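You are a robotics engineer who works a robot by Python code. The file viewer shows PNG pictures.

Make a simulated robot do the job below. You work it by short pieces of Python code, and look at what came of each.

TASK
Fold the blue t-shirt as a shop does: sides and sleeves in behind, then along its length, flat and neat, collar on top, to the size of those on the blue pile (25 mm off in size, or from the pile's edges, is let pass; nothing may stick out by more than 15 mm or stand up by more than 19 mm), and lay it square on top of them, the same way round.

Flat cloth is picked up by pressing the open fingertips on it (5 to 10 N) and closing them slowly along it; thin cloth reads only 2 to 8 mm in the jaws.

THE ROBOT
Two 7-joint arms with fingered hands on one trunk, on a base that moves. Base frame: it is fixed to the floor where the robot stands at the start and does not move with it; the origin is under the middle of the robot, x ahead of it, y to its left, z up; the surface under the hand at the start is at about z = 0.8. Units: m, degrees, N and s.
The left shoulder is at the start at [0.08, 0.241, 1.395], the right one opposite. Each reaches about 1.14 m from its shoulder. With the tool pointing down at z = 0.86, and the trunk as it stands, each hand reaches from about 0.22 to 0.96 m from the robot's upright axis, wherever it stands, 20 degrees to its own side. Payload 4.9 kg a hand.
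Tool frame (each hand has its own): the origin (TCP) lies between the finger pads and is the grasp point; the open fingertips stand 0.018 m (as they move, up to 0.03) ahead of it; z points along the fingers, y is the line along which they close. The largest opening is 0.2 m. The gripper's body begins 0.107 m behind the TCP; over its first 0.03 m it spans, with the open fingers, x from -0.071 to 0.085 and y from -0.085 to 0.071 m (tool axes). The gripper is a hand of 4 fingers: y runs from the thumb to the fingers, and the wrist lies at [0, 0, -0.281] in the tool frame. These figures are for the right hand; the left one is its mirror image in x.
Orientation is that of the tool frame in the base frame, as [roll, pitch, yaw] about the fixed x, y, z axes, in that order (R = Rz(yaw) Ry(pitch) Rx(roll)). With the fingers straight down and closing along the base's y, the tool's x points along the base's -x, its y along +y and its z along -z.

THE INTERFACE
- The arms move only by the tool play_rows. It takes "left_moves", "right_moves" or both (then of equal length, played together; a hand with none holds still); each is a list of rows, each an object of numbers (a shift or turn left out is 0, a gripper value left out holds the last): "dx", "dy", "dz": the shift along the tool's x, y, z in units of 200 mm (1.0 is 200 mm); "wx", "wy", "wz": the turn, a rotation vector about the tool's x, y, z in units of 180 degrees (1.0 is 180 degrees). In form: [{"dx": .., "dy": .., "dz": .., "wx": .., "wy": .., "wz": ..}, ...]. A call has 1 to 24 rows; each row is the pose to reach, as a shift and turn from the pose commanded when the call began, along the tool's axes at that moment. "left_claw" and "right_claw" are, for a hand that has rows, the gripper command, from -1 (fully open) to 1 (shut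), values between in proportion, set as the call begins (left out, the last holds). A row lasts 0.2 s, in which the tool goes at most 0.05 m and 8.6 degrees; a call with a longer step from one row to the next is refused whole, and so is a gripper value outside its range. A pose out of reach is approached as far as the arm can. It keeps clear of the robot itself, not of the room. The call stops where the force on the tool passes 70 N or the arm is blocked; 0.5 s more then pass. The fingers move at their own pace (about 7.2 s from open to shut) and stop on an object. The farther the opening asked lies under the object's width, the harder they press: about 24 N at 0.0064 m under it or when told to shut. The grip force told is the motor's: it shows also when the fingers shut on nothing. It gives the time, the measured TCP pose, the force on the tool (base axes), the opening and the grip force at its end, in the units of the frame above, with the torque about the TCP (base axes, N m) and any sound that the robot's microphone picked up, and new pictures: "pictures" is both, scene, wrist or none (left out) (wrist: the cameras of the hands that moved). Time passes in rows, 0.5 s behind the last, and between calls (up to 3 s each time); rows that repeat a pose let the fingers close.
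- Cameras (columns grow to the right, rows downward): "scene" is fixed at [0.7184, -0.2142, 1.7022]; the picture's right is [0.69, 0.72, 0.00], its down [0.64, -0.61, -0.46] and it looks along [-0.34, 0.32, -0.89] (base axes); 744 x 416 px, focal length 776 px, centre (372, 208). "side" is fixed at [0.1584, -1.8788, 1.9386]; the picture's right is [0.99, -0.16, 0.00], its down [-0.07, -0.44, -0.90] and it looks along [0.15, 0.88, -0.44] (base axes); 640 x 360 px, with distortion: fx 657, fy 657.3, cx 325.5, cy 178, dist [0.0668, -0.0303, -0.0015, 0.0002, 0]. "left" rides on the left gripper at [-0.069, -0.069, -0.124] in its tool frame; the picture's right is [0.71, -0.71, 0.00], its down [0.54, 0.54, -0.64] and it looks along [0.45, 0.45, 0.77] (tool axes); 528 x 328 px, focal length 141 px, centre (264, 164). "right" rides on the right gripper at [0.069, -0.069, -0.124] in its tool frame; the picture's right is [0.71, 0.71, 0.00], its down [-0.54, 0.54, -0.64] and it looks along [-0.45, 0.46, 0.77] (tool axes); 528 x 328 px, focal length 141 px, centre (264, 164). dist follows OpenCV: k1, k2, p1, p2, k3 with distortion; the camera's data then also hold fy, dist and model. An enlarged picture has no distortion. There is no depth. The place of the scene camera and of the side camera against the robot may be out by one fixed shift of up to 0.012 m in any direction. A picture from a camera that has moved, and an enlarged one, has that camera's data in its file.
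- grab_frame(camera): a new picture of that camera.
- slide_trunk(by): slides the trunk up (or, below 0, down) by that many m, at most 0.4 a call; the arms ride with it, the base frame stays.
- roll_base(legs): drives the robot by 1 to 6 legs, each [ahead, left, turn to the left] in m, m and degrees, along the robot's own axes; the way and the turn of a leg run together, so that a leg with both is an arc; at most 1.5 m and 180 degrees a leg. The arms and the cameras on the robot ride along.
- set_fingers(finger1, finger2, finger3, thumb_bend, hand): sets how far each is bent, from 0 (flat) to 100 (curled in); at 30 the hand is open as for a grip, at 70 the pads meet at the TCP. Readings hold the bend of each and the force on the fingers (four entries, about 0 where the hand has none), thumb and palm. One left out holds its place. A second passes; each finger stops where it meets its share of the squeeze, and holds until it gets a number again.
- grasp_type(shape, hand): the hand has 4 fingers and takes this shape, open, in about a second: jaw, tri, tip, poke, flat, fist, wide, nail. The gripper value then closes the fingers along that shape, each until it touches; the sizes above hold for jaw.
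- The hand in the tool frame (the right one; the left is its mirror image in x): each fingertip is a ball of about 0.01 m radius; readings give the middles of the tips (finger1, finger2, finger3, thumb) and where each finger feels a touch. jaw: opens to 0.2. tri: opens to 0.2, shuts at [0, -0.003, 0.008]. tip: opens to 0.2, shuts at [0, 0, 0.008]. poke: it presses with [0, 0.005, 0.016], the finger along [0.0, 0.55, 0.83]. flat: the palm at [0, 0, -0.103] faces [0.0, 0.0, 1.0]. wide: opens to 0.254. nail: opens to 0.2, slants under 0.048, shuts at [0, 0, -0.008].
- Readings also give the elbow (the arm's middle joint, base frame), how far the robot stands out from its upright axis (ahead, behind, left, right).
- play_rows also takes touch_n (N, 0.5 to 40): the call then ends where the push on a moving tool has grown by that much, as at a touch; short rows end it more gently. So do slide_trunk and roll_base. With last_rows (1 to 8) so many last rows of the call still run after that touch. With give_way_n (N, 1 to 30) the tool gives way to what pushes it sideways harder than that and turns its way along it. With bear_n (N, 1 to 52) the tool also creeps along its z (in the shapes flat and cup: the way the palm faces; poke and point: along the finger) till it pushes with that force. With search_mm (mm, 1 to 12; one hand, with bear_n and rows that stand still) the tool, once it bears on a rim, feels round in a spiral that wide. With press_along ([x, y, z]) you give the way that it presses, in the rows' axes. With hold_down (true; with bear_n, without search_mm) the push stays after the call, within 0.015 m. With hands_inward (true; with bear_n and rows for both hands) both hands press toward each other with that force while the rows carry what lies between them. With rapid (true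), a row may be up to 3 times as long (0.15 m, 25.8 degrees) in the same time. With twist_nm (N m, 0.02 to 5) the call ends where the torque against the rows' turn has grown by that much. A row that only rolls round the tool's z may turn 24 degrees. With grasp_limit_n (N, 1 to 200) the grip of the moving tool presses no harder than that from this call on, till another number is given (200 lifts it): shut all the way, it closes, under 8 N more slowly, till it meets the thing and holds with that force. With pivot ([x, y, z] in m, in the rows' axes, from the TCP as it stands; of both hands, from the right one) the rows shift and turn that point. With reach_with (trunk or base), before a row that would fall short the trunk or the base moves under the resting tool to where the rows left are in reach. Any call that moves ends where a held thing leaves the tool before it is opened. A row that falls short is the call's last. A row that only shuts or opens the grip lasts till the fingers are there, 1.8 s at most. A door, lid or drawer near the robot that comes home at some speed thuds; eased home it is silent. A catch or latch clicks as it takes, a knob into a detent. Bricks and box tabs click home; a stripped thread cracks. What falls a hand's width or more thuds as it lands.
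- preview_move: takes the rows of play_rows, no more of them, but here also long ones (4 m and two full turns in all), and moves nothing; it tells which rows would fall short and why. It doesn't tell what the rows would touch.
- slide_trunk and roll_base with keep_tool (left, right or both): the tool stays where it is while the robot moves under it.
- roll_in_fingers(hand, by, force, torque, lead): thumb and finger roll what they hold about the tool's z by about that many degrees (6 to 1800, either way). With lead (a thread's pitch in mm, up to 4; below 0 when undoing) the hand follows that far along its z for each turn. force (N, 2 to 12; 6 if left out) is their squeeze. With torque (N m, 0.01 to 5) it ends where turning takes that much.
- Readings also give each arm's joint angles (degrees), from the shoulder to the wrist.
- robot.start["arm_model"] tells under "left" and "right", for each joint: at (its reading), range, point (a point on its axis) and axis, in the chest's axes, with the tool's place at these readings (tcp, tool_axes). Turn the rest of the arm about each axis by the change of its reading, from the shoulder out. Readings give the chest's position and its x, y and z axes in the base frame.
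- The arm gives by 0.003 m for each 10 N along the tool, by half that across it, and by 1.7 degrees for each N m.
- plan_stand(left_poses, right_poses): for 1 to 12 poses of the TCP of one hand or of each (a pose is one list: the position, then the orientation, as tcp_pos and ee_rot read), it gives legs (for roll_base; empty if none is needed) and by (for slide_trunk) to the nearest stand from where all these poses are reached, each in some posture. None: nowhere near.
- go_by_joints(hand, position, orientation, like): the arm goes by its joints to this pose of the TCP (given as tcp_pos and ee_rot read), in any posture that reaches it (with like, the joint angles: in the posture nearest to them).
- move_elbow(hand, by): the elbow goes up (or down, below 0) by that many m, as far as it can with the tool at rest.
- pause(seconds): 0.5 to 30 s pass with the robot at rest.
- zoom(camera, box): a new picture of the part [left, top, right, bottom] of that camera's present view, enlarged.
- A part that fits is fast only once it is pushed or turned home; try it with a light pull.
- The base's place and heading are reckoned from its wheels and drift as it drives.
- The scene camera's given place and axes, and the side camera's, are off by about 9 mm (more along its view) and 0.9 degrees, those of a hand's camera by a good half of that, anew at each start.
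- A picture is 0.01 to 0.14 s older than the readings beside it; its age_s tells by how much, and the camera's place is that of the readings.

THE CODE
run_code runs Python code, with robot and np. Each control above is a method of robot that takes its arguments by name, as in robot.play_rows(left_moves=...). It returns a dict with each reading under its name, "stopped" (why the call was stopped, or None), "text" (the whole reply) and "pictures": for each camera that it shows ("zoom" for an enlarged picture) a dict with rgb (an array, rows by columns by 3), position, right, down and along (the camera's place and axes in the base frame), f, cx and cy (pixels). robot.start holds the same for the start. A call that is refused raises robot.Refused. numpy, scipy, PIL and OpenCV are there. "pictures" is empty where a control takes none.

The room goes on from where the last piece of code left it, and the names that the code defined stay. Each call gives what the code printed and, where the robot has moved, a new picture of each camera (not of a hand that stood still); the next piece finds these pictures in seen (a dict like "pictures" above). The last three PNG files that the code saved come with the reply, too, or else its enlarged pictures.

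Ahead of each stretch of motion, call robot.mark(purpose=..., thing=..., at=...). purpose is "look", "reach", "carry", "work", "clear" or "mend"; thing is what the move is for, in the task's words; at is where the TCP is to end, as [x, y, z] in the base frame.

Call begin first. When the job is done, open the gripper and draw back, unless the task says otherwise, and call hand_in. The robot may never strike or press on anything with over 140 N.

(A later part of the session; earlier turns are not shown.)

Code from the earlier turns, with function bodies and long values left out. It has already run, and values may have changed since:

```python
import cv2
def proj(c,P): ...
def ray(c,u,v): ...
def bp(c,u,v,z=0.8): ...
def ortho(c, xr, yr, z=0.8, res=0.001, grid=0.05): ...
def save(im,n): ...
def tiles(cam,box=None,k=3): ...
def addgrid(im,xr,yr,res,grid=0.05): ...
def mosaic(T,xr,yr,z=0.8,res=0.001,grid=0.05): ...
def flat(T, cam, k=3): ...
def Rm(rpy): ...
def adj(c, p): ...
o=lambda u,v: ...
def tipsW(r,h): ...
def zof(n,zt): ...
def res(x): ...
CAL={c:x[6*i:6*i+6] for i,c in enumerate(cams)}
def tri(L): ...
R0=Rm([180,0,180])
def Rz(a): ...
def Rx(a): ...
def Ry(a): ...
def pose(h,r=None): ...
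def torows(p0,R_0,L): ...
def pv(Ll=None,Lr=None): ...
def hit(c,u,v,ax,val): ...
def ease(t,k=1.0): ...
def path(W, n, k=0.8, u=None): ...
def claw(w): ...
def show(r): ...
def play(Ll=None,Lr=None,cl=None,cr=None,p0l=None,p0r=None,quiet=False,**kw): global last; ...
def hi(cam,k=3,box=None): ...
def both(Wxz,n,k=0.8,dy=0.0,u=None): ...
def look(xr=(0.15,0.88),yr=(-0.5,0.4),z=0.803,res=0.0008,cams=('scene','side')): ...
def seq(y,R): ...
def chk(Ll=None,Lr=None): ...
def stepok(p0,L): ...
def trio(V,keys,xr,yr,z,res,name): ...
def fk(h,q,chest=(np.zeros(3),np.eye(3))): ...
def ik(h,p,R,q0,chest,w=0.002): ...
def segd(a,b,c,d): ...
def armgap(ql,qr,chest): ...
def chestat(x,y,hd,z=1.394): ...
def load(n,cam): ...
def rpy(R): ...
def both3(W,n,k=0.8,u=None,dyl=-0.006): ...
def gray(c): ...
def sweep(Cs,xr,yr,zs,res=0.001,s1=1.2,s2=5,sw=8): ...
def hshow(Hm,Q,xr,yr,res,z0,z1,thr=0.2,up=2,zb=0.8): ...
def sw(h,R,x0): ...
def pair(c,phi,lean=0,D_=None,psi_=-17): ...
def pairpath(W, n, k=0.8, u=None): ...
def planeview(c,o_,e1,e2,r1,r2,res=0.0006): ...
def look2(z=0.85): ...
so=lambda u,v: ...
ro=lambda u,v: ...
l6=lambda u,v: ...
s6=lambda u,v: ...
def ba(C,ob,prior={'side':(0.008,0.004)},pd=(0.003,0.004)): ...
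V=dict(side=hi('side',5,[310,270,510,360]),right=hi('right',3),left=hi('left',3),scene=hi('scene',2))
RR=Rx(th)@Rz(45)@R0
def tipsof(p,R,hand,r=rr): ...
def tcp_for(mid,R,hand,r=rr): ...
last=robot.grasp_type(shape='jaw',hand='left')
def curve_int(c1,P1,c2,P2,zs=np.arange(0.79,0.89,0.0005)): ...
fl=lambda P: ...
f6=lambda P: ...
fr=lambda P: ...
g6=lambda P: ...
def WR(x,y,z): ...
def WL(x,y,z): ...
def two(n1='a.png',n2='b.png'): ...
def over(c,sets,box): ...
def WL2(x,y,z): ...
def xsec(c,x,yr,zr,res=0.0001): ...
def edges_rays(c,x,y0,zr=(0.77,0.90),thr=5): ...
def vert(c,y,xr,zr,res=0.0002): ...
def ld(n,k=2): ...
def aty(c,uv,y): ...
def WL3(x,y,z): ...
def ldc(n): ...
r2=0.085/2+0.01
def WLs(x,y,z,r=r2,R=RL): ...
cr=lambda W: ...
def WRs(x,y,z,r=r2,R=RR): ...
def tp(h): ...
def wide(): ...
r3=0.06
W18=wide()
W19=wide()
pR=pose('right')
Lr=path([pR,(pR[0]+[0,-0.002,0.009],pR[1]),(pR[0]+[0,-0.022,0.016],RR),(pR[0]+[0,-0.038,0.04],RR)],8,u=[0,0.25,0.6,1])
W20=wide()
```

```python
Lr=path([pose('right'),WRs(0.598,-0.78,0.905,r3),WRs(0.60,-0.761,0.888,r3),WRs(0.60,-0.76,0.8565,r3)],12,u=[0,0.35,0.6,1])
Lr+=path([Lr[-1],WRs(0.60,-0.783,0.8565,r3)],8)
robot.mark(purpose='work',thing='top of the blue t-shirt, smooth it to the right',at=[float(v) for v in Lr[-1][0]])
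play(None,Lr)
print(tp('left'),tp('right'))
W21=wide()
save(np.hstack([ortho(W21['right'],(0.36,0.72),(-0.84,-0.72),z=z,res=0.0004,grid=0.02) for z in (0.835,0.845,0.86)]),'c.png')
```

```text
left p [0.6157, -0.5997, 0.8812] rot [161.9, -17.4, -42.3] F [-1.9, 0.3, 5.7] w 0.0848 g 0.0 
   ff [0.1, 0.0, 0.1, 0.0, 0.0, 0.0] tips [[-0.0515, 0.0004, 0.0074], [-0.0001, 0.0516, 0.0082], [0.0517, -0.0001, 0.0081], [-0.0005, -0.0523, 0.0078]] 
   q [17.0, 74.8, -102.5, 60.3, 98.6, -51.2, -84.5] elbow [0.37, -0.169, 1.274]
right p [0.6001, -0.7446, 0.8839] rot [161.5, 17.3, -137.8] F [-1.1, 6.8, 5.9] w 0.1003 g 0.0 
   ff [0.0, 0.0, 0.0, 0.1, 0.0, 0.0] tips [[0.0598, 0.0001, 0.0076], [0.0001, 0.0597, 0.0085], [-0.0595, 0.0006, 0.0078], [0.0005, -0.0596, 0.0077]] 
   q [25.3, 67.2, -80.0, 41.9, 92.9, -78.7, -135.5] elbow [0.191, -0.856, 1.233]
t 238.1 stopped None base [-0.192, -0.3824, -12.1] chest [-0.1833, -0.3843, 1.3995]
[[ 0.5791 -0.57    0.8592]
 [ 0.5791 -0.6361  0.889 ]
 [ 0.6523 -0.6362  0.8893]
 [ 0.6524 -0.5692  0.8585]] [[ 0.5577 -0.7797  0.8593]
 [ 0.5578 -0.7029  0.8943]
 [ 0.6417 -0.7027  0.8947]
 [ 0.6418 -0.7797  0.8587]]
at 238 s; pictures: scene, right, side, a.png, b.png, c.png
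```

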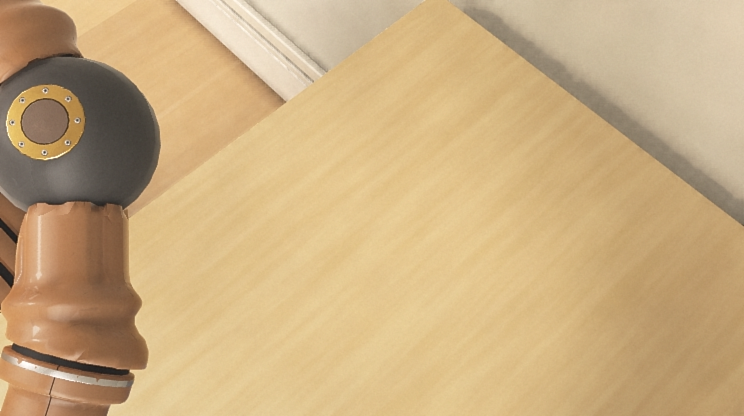

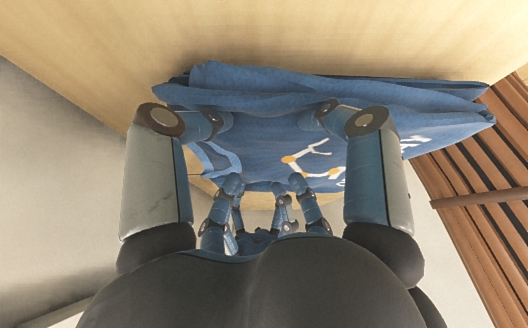

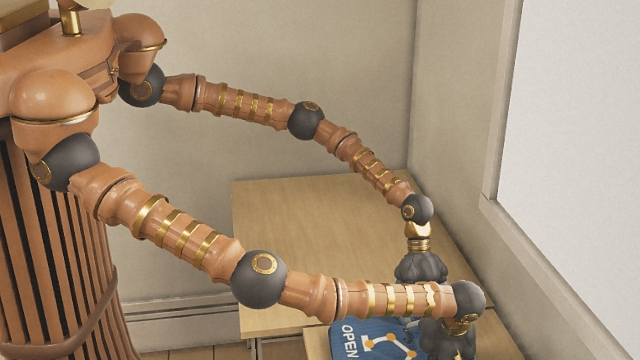

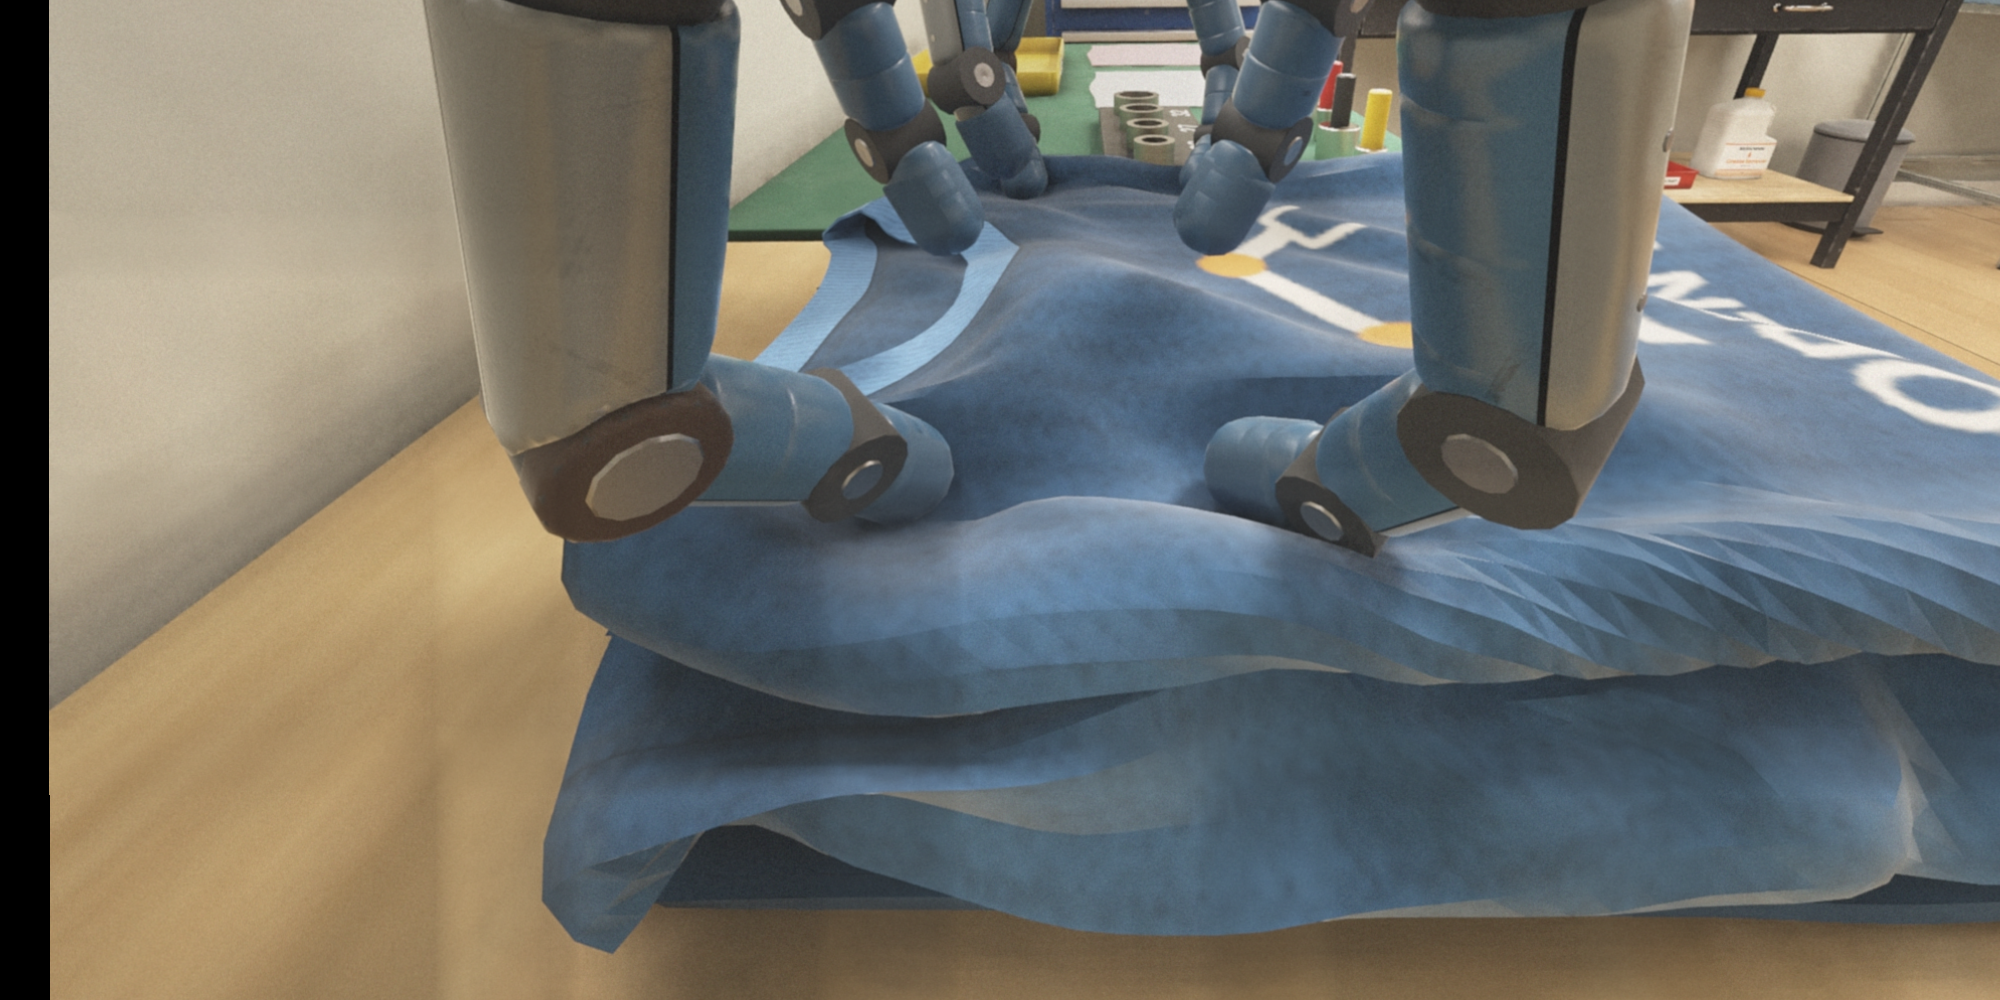

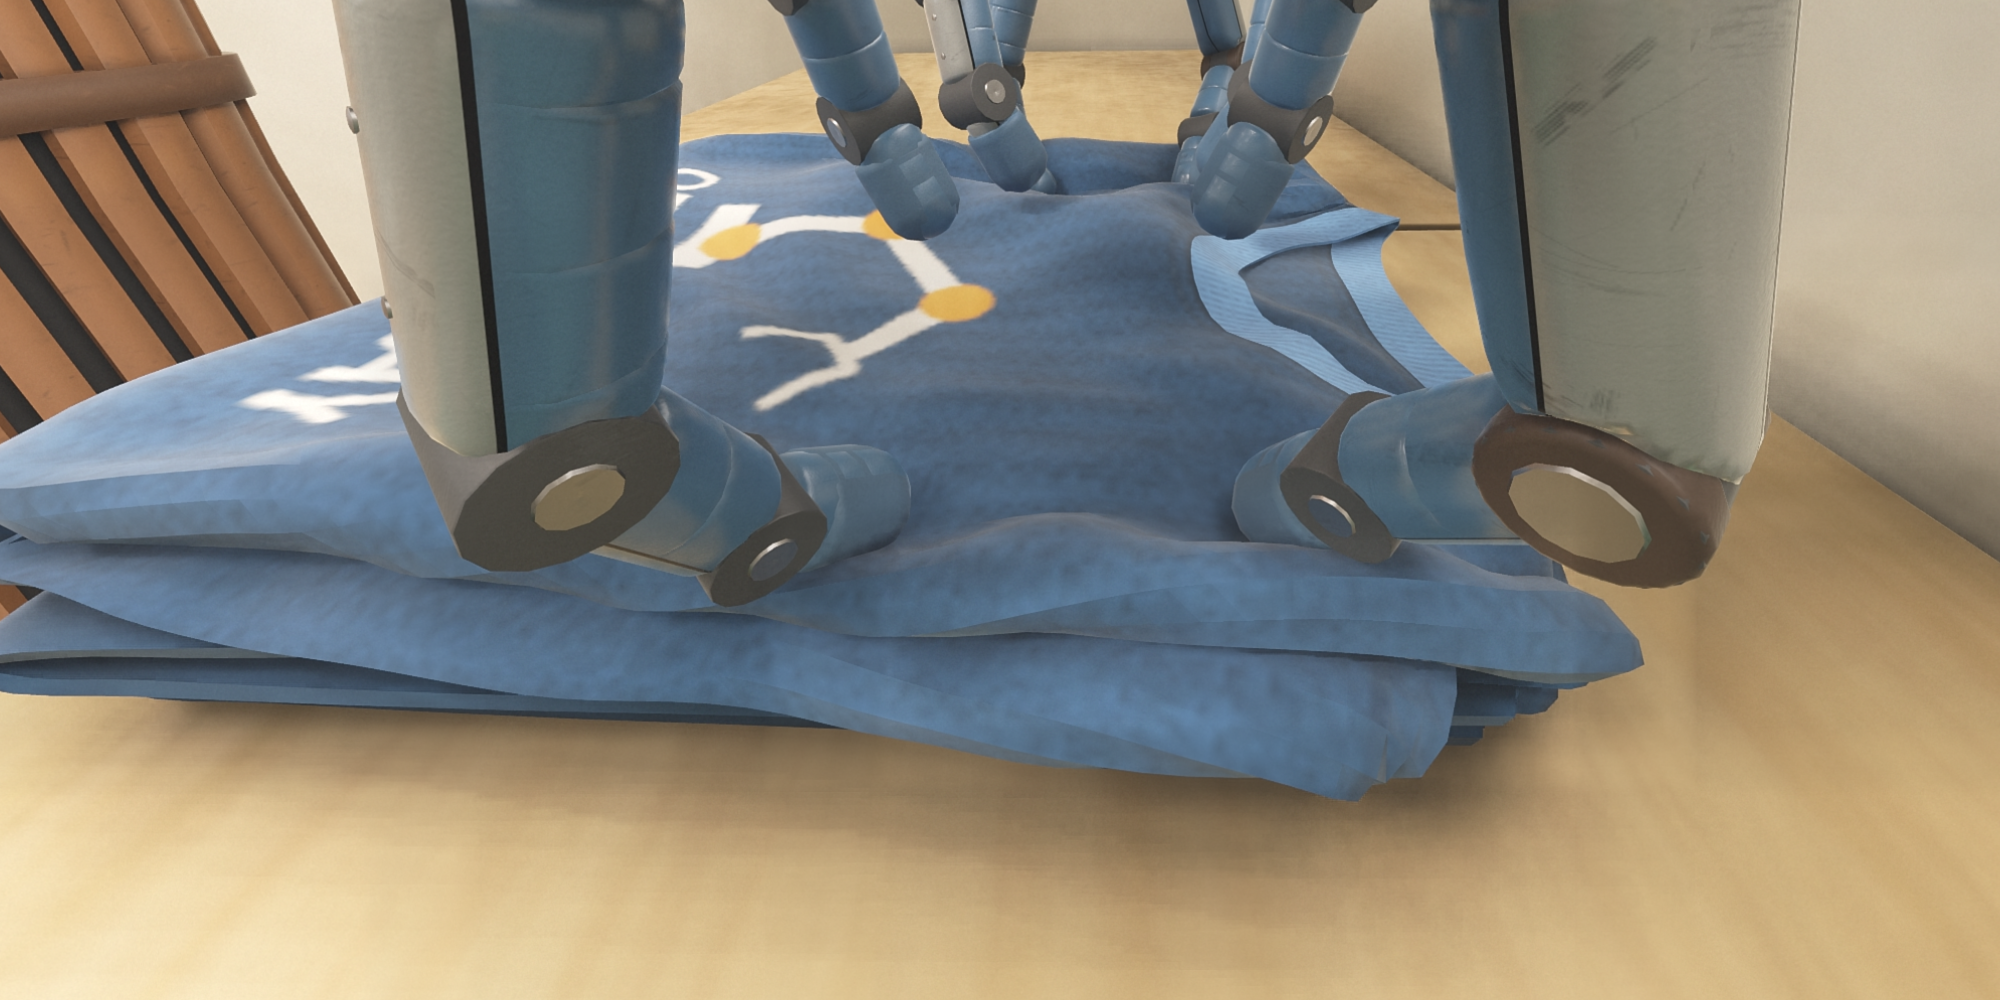

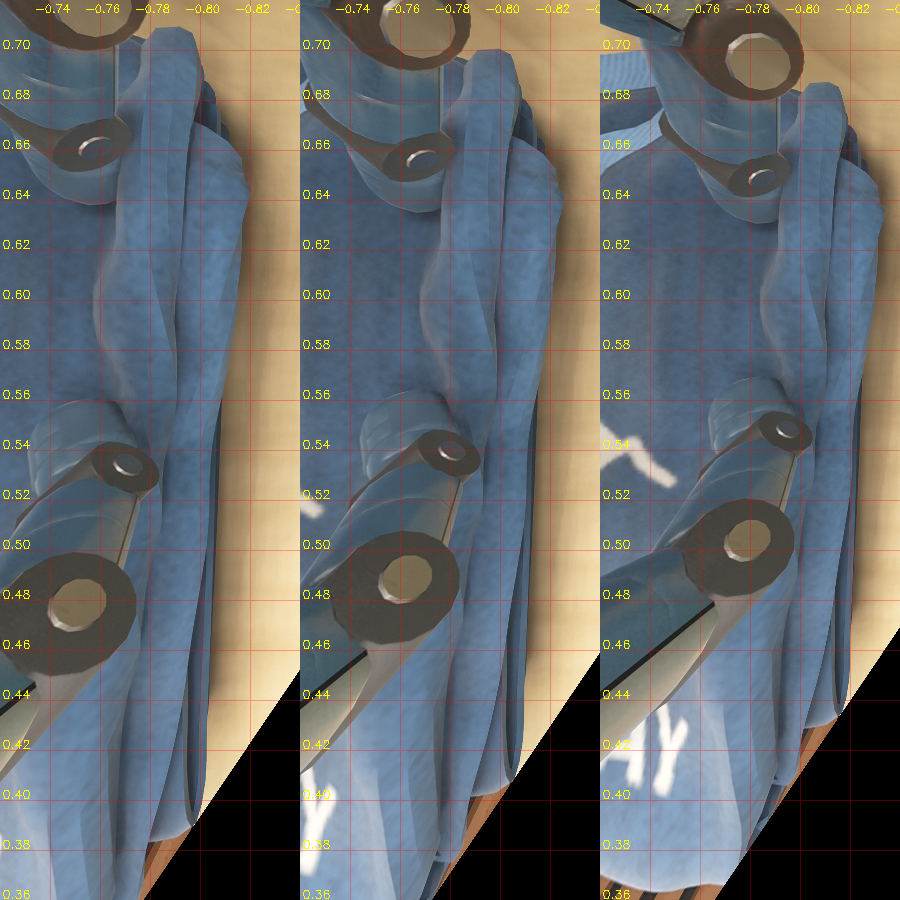

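```python
def joint(W,h,uv,axis,off):
    c=W[h]; p,R=pose(h); d=R.T@ray(c,2400-uv[0],1100-uv[1]); o=R.T@(c['position']-p)
    t=(off-o[axis])/d[axis]; return np.round(o+t*d,4)
for uv in [(577,497),(773,560),(495,572),(730,605)]: print('f1',joint(W21,'right',uv,1,-0.0125))
for uv in [(1577,512),(1330,516),(1650,587),(1365,563)]: print('th',joint(W21,'right',uv,0,0.0125))
print(W21['right']['position'])
# socket rail, from two views of the left camera
save(np.hstack([cv2.resize(np.ascontiguousarray(W21['left']['rgb'][100:1100,400:2400][::-1,::-1])[0:220,1000:1450],None,fx=2,fy=2),cv2.resize(np.ascontiguousarray(V['left']['rgb'][500:720,0:450]),None,fx=2,fy=2)]),'a.png')
save(np.hstack([ortho(c,(0.3,0.8),(-1.25,-0.8),z=0.8,res=0.001) for c in (adj(ldc('391_right'),CAL['right']),V['left'],V['right'])]),'b.png')
print({k:v for k,v in last.items() if 'out' in k or 'stand' in k})
```

```text
f1 [ 0.0836 -0.0125 -0.0548]
f1 [ 0.0749 -0.0125 -0.0173]
f1 [ 0.093  -0.0125 -0.052 ]
f1 [ 0.0829 -0.0125 -0.0147]
th [ 0.0125 -0.0863 -0.0554]
th [ 0.0125 -0.068  -0.0218]
th [ 0.0125 -0.0951 -0.052 ]
th [ 0.0125 -0.0755 -0.0171]
[ 0.60260682 -0.88628825  0.95561463]
{"right joints allow a turn about the tool's z of": [310.0, -30.0], 'stands out': [0.94, 0.3, 0.41, 0.46]}
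at 238 s; pictures: a.png, b.png
```

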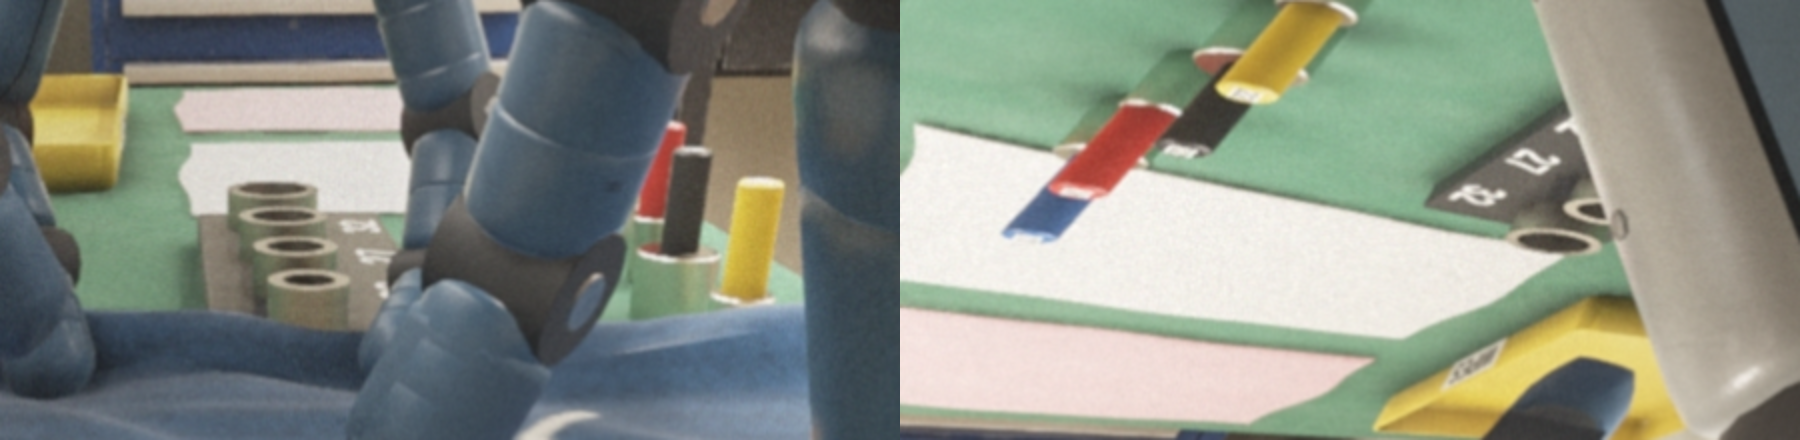

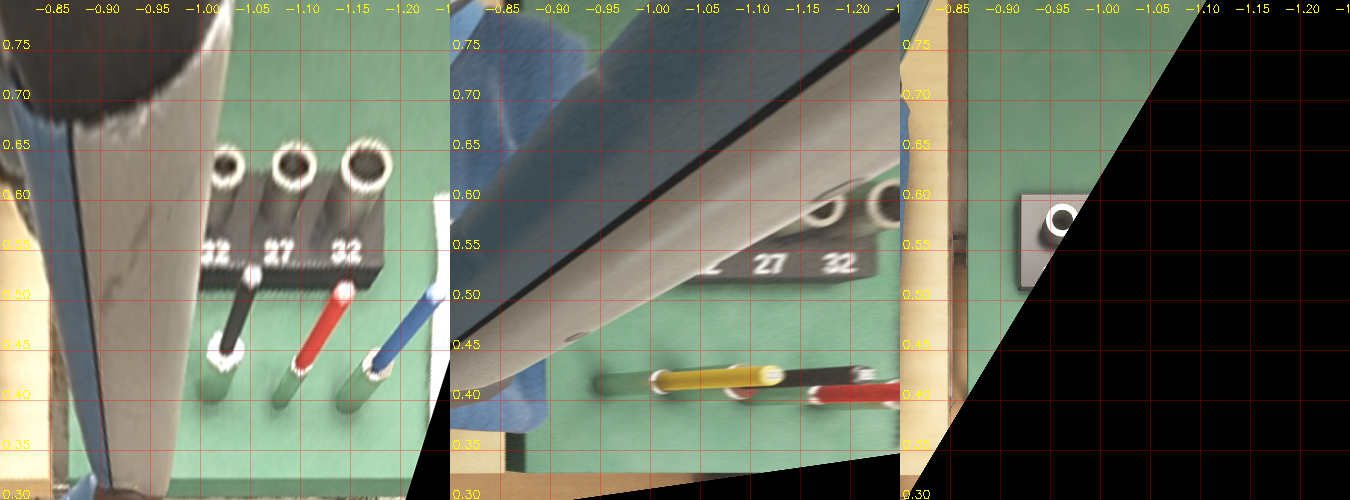

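```python
r4=0.074
RLf=Rx(-55)@Rz(135)@R0
def WF(x,y,z): return (tcp_for([x,y,z],RLf,'left',r4),RLf)
pL=pose('left')
La=path([pL,(pL[0]+[0,0.002,0.025],pL[1]),WLs(0.605,-0.515,0.90,0.066,Rx(-38)@Rz(135)@R0),WF(0.598,-0.478,0.872),WF(0.598,-0.478,0.853)],13,u=[0,0.22,0.55,0.85,1])
print(stepok(pL,La))
for i,(p,R) in enumerate(La):
    r=min(r4,r2+0.0139*0.2*(i+0.5)); print(np.round(tipsof(p,R,'left',r)[3],3),np.round(tipsof(p,R,'left',r)[2],3))
chk(La+[WF(0.598,-0.53,0.856),WF(0.598,-0.589,0.851)])
ch=(np.array(last['chest position']),np.array([last[k] for k in last if k.startswith('chest') and 'ax' in k]).reshape(3,3).T) if any('ax' in k and k.startswith('chest') for k in last) else None
print([k for k in last if 'chest' in k])
q=np.array(last['left_joint angles'])
for w in (La[5],La[-1],WF(0.598,-0.589,0.851)):
    q,e=ik('left',*w,q,ch); print(np.round(q),e,np.round(fk('left',q,ch)[2][3],3),np.round(fk('left',q,ch)[2][5],3))
```

```text
(np.float64(0.02298195152425895), np.float64(5.968441814595664))
[ 0.654 -0.569  0.862] [ 0.654 -0.638  0.894]
[ 0.656 -0.566  0.867] [ 0.656 -0.639  0.901]
[ 0.658 -0.564  0.874] [ 0.658 -0.64   0.91 ]
[ 0.66  -0.561  0.882] [ 0.66  -0.64   0.921]
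[ 0.659 -0.55   0.89 ] [ 0.659 -0.63   0.936]
[ 0.657 -0.531  0.897] [ 0.657 -0.61   0.951]
[ 0.655 -0.512  0.898] [ 0.655 -0.59   0.96 ]
[ 0.654 -0.495  0.89 ] [ 0.654 -0.569  0.963]
[ 0.651 -0.481  0.881] [ 0.651 -0.549  0.961]
[ 0.65  -0.478  0.872] [ 0.65  -0.538  0.958]
[ 0.65  -0.478  0.865] [ 0.65  -0.538  0.951]
[ 0.65  -0.478  0.857] [ 0.65  -0.538  0.943]
[ 0.65  -0.478  0.853] [ 0.65  -0.538  0.939]
every row is in reach

['chest position', 'chest axes']
[ 27.  74. -99.  71. 101. -49. -88.] 1.3664767072559546e-06 [ 0.366 -0.091  1.27 ] [ 0.609 -0.409  1.164]
[  42.   57.  -90.   72.  110.  -48. -115.] 2.413598851935851e-06 [ 0.288 -0.012  1.155] [ 0.598 -0.272  1.062]
[  29.   58.  -88.   65.  110.  -42. -111.] 1.538582161132537e-06 [ 0.318 -0.095  1.163] [ 0.598 -0.383  1.06 ]
at 238 s; pictures: scene, side
```

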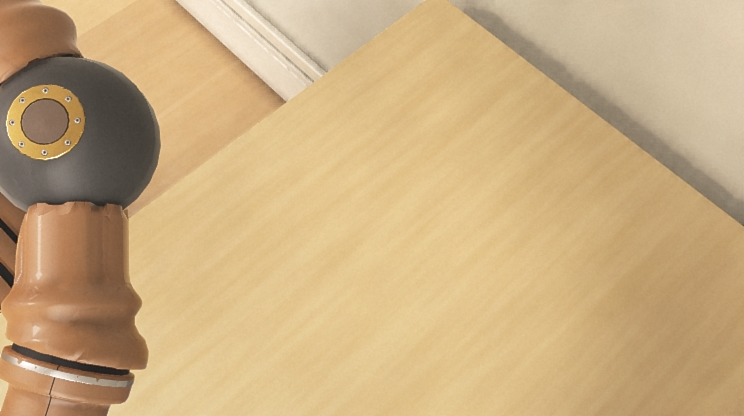

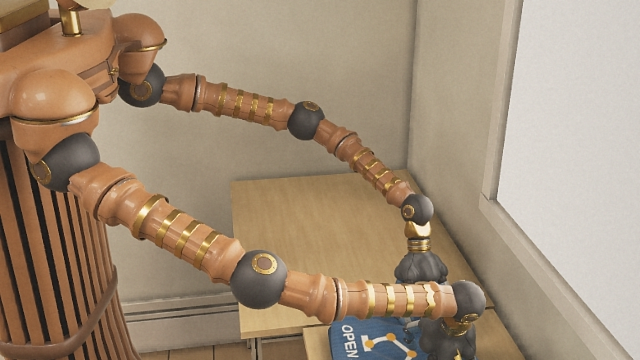

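```python
La2=[(p+[0,0,0.002],R) for p,R in La]
robot.mark(purpose='reach',thing='left flap of the blue t-shirt\'s bottom half',at=[float(v) for v in La[-1][0]])
play(La2,None,cl=claw(2*r4-0.02))
print(tp('left'),tp('right'))
W22=wide()
```

```text
left p [0.5976, -0.5022, 0.9004] rot [134.6, -35.3, -30.0] F [-1.5, 0.4, 2.0] w 0.1274 g 0.0 
   ff [0.0, 0.1, 0.0, 0.0, 0.0, 0.1] tips [[-0.0738, 0.0006, 0.0084], [0.0005, 0.0743, 0.0092], [0.0727, -0.0002, 0.0075], [0.0001, -0.0734, 0.0084]] 
   q [42.5, 58.0, -91.8, 72.4, 111.3, -47.1, -115.2] elbow [0.287, -0.009, 1.162]
right p [0.6004, -0.7447, 0.8841] rot [161.6, 17.2, -137.9] F [-1.4, 5.9, 7.7] w 0.1007 g 0.0 
   ff [0.1, 0.0, 0.0, 0.0, 0.0, 0.1] tips [[0.0599, 0.0003, 0.0086], [0.0001, 0.0597, 0.0085], [-0.0595, 0.0006, 0.0078], [0.0005, -0.0596, 0.0077]] 
   q [25.2, 67.2, -80.0, 41.8, 92.9, -78.6, -135.5] elbow [0.191, -0.856, 1.234]
t 241.9 stopped None base [-0.192, -0.3824, -12.1] chest [-0.1831, -0.3835, 1.3998]
[[ 0.545  -0.4792  0.8533]
 [ 0.5454 -0.5398  0.9386]
 [ 0.6491 -0.5379  0.938 ]
 [ 0.6496 -0.4796  0.853 ]] [[ 0.5577 -0.7792  0.8587]
 [ 0.5582 -0.7029  0.8944]
 [ 0.6421 -0.7029  0.8948]
 [ 0.6421 -0.78    0.859 ]]
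at 242 s; pictures: scene, left, side, a.png, b.png
```

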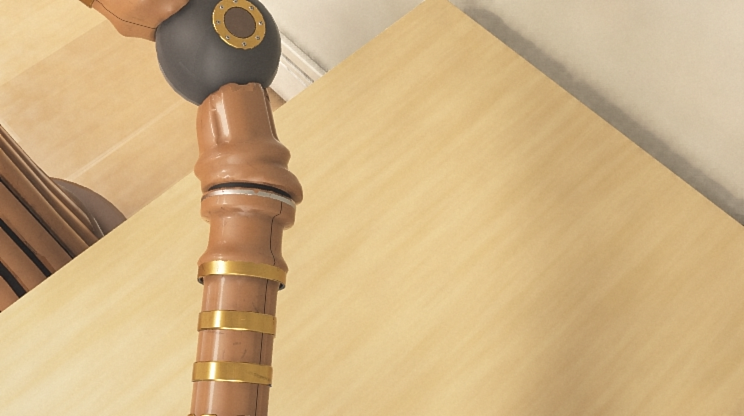

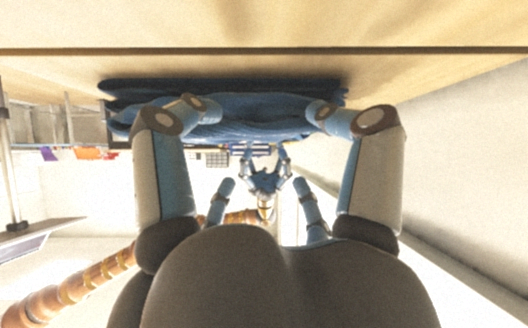

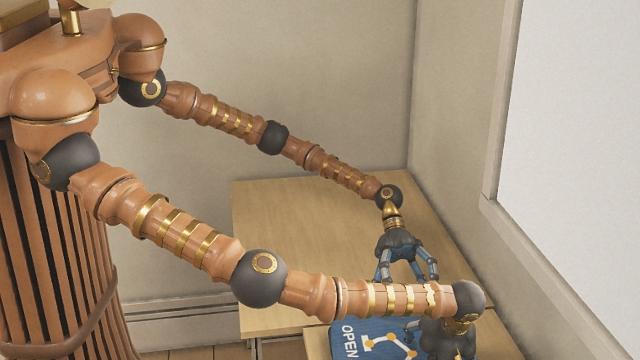

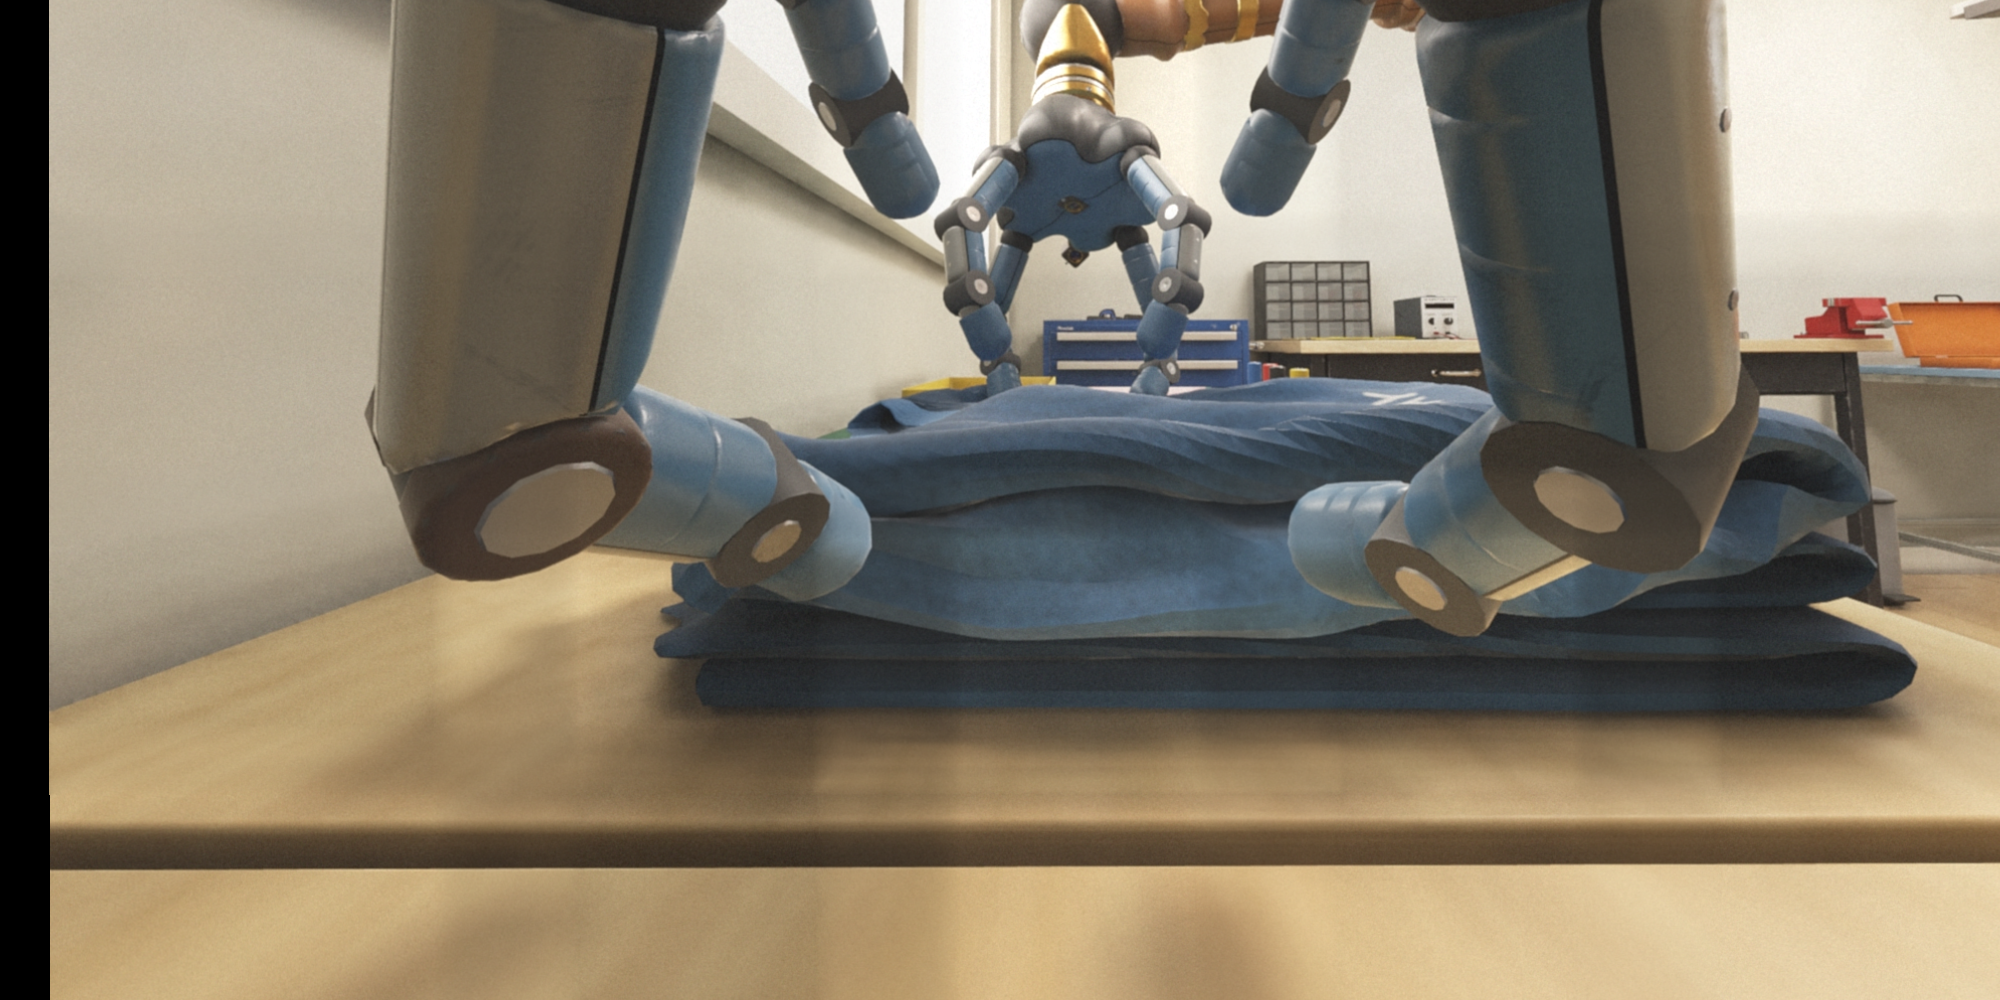

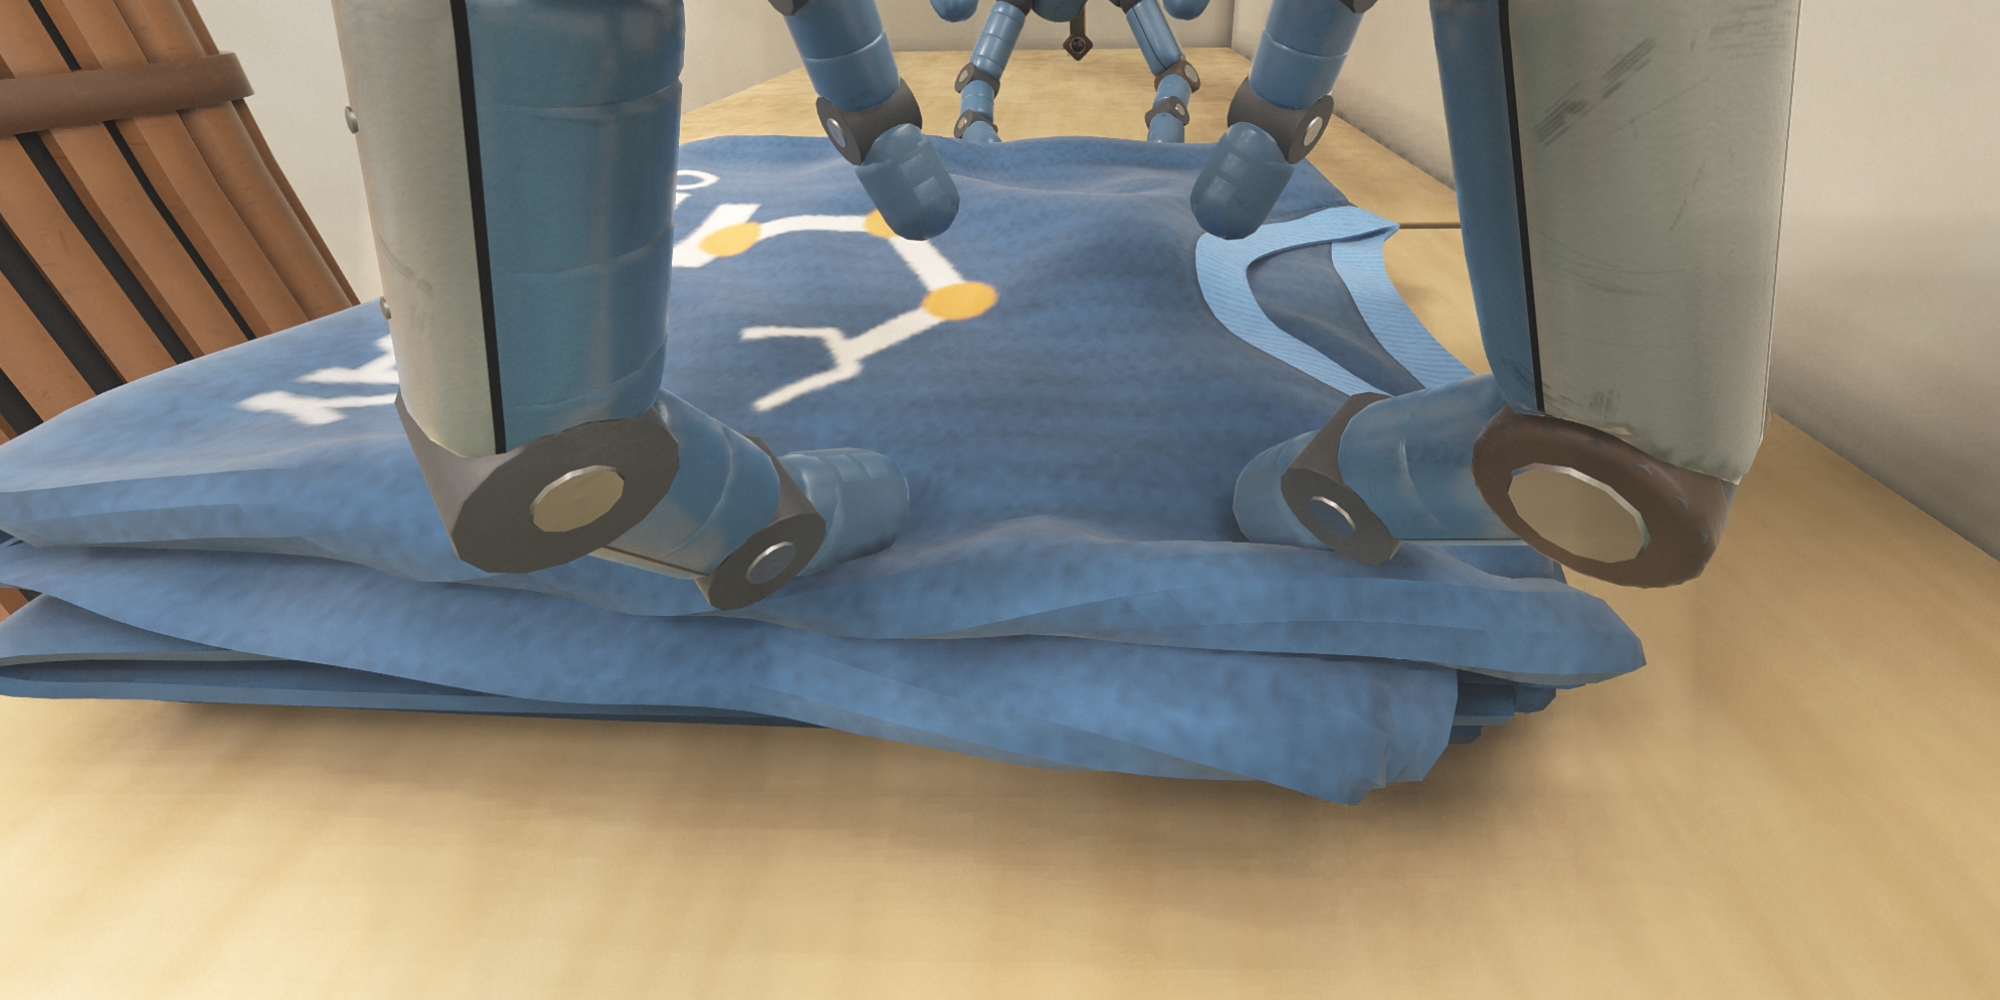

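```python
save(np.vstack([vert(W22['left'],y,(0.36,0.75),(0.79,0.89),0.00022) for y in (-0.51,-0.525)]),'a.png'); print(W22['left']['position'])
```

```text
[ 0.59893545 -0.33743512  0.89200293]
at 242 s; pictures: a.png
```

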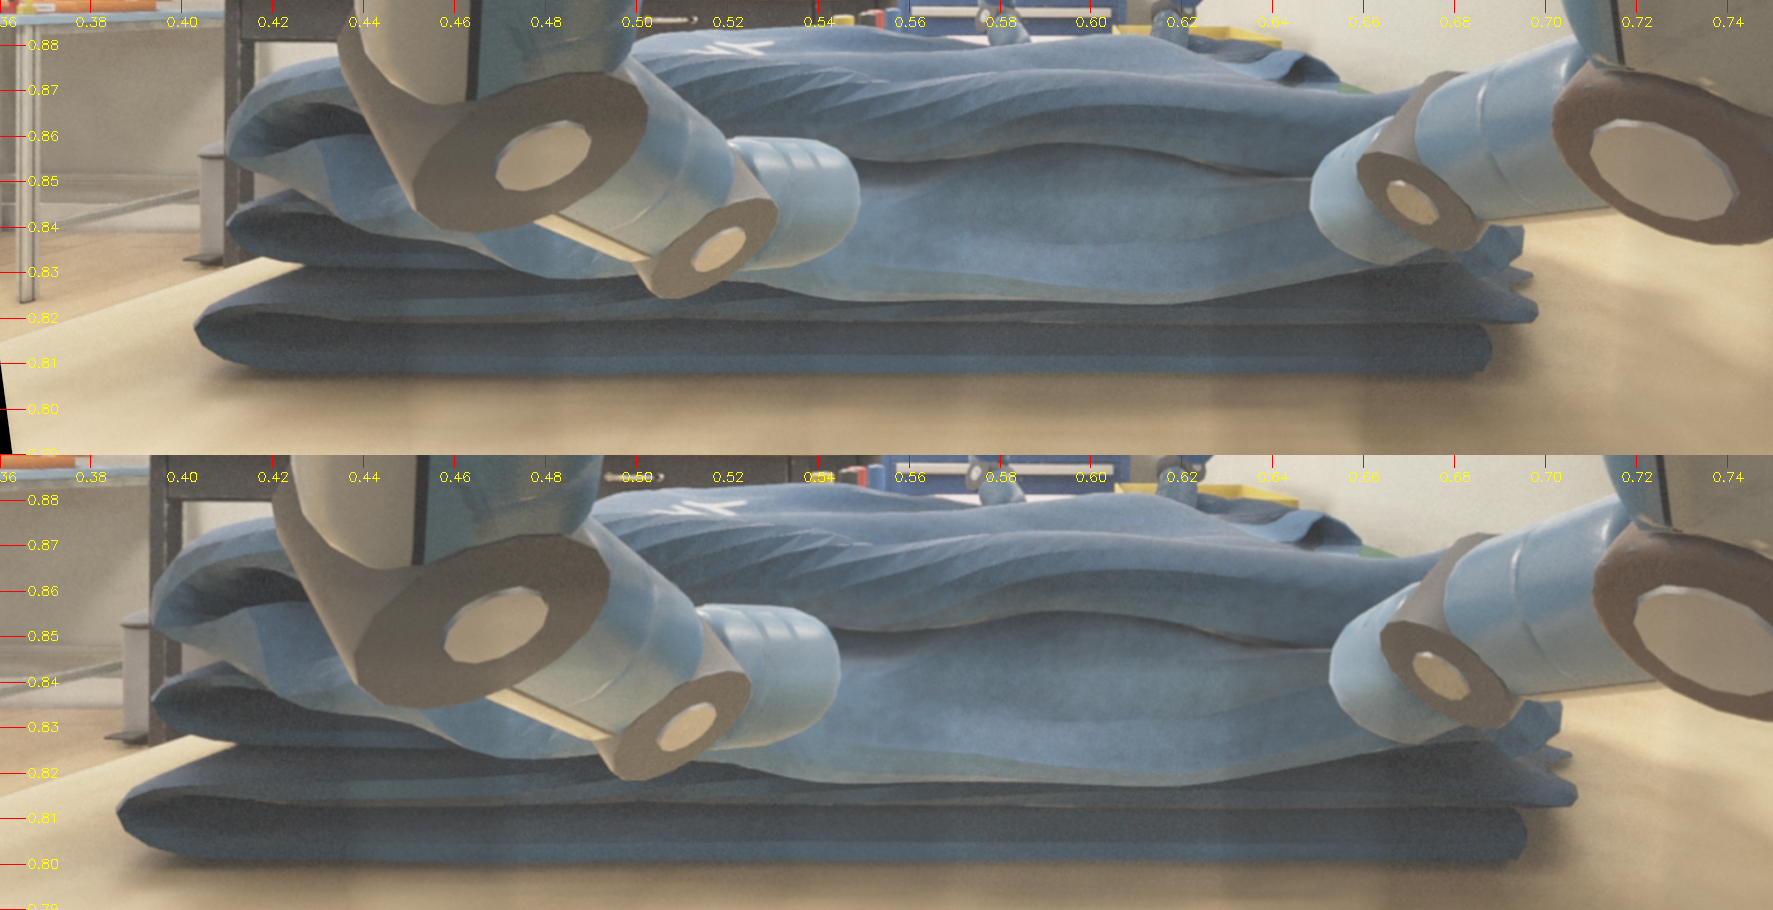

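```python
xc=0.593
Lb=path([pose('left'),WF(xc,-0.499,0.843),WF(xc,-0.512,0.8455),WF(xc,-0.519,0.852),WF(xc,-0.529,0.857),WF(xc,-0.548,0.858)],14,u=[0,0.27,0.44,0.58,0.74,1])
robot.mark(purpose='reach',thing='left flap of the blue t-shirt\'s bottom half',at=[float(v) for v in Lb[-1][0]])
play(Lb,None)
print(tp('left'),tp('right'))
W23=wide()
```

```text
left p [0.5935, -0.5716, 0.9059] rot [134.6, -35.1, -29.6] F [-0.7, 2.7, 1.3] w 0.1274 g 0.0 
   ff [0.0, 0.0, 0.0, 0.1, 0.0, 0.0] tips [[-0.0738, 0.0006, 0.0084], [0.0005, 0.0743, 0.0092], [0.0727, -0.0002, 0.0075], [0.0001, -0.0734, 0.0084]] 
   q [35.4, 58.6, -90.8, 70.9, 109.2, -43.2, -110.0] elbow [0.306, -0.052, 1.166]
right p [0.6005, -0.745, 0.884] rot [161.6, 17.2, -137.9] F [-0.9, 5.6, 7.6] w 0.0997 g 0.1 
   ff [0.1, 0.0, 0.0, 0.0, 0.0, 0.0] tips [[0.0599, 0.0003, 0.0086], [0.0001, 0.0597, 0.0085], [-0.0595, 0.0006, 0.0078], [0.0005, -0.0592, 0.0081]] 
   q [25.3, 67.2, -80.1, 41.9, 92.9, -78.6, -135.5] elbow [0.191, -0.856, 1.233]
t 244.9 stopped None base [-0.192, -0.3824, -12.1] chest [-0.1831, -0.3839, 1.3998]
[[ 0.5406 -0.5489  0.859 ]
 [ 0.5416 -0.6097  0.9442]
 [ 0.6454 -0.607   0.9433]
 [ 0.6452 -0.5485  0.8584]] [[ 0.5578 -0.7795  0.8586]
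 [ 0.5583 -0.7032  0.8943]
 [ 0.6422 -0.7032  0.8947]
 [ 0.6419 -0.7799  0.8587]]
at 245 s; pictures: scene, left, side, a.png, b.png
```

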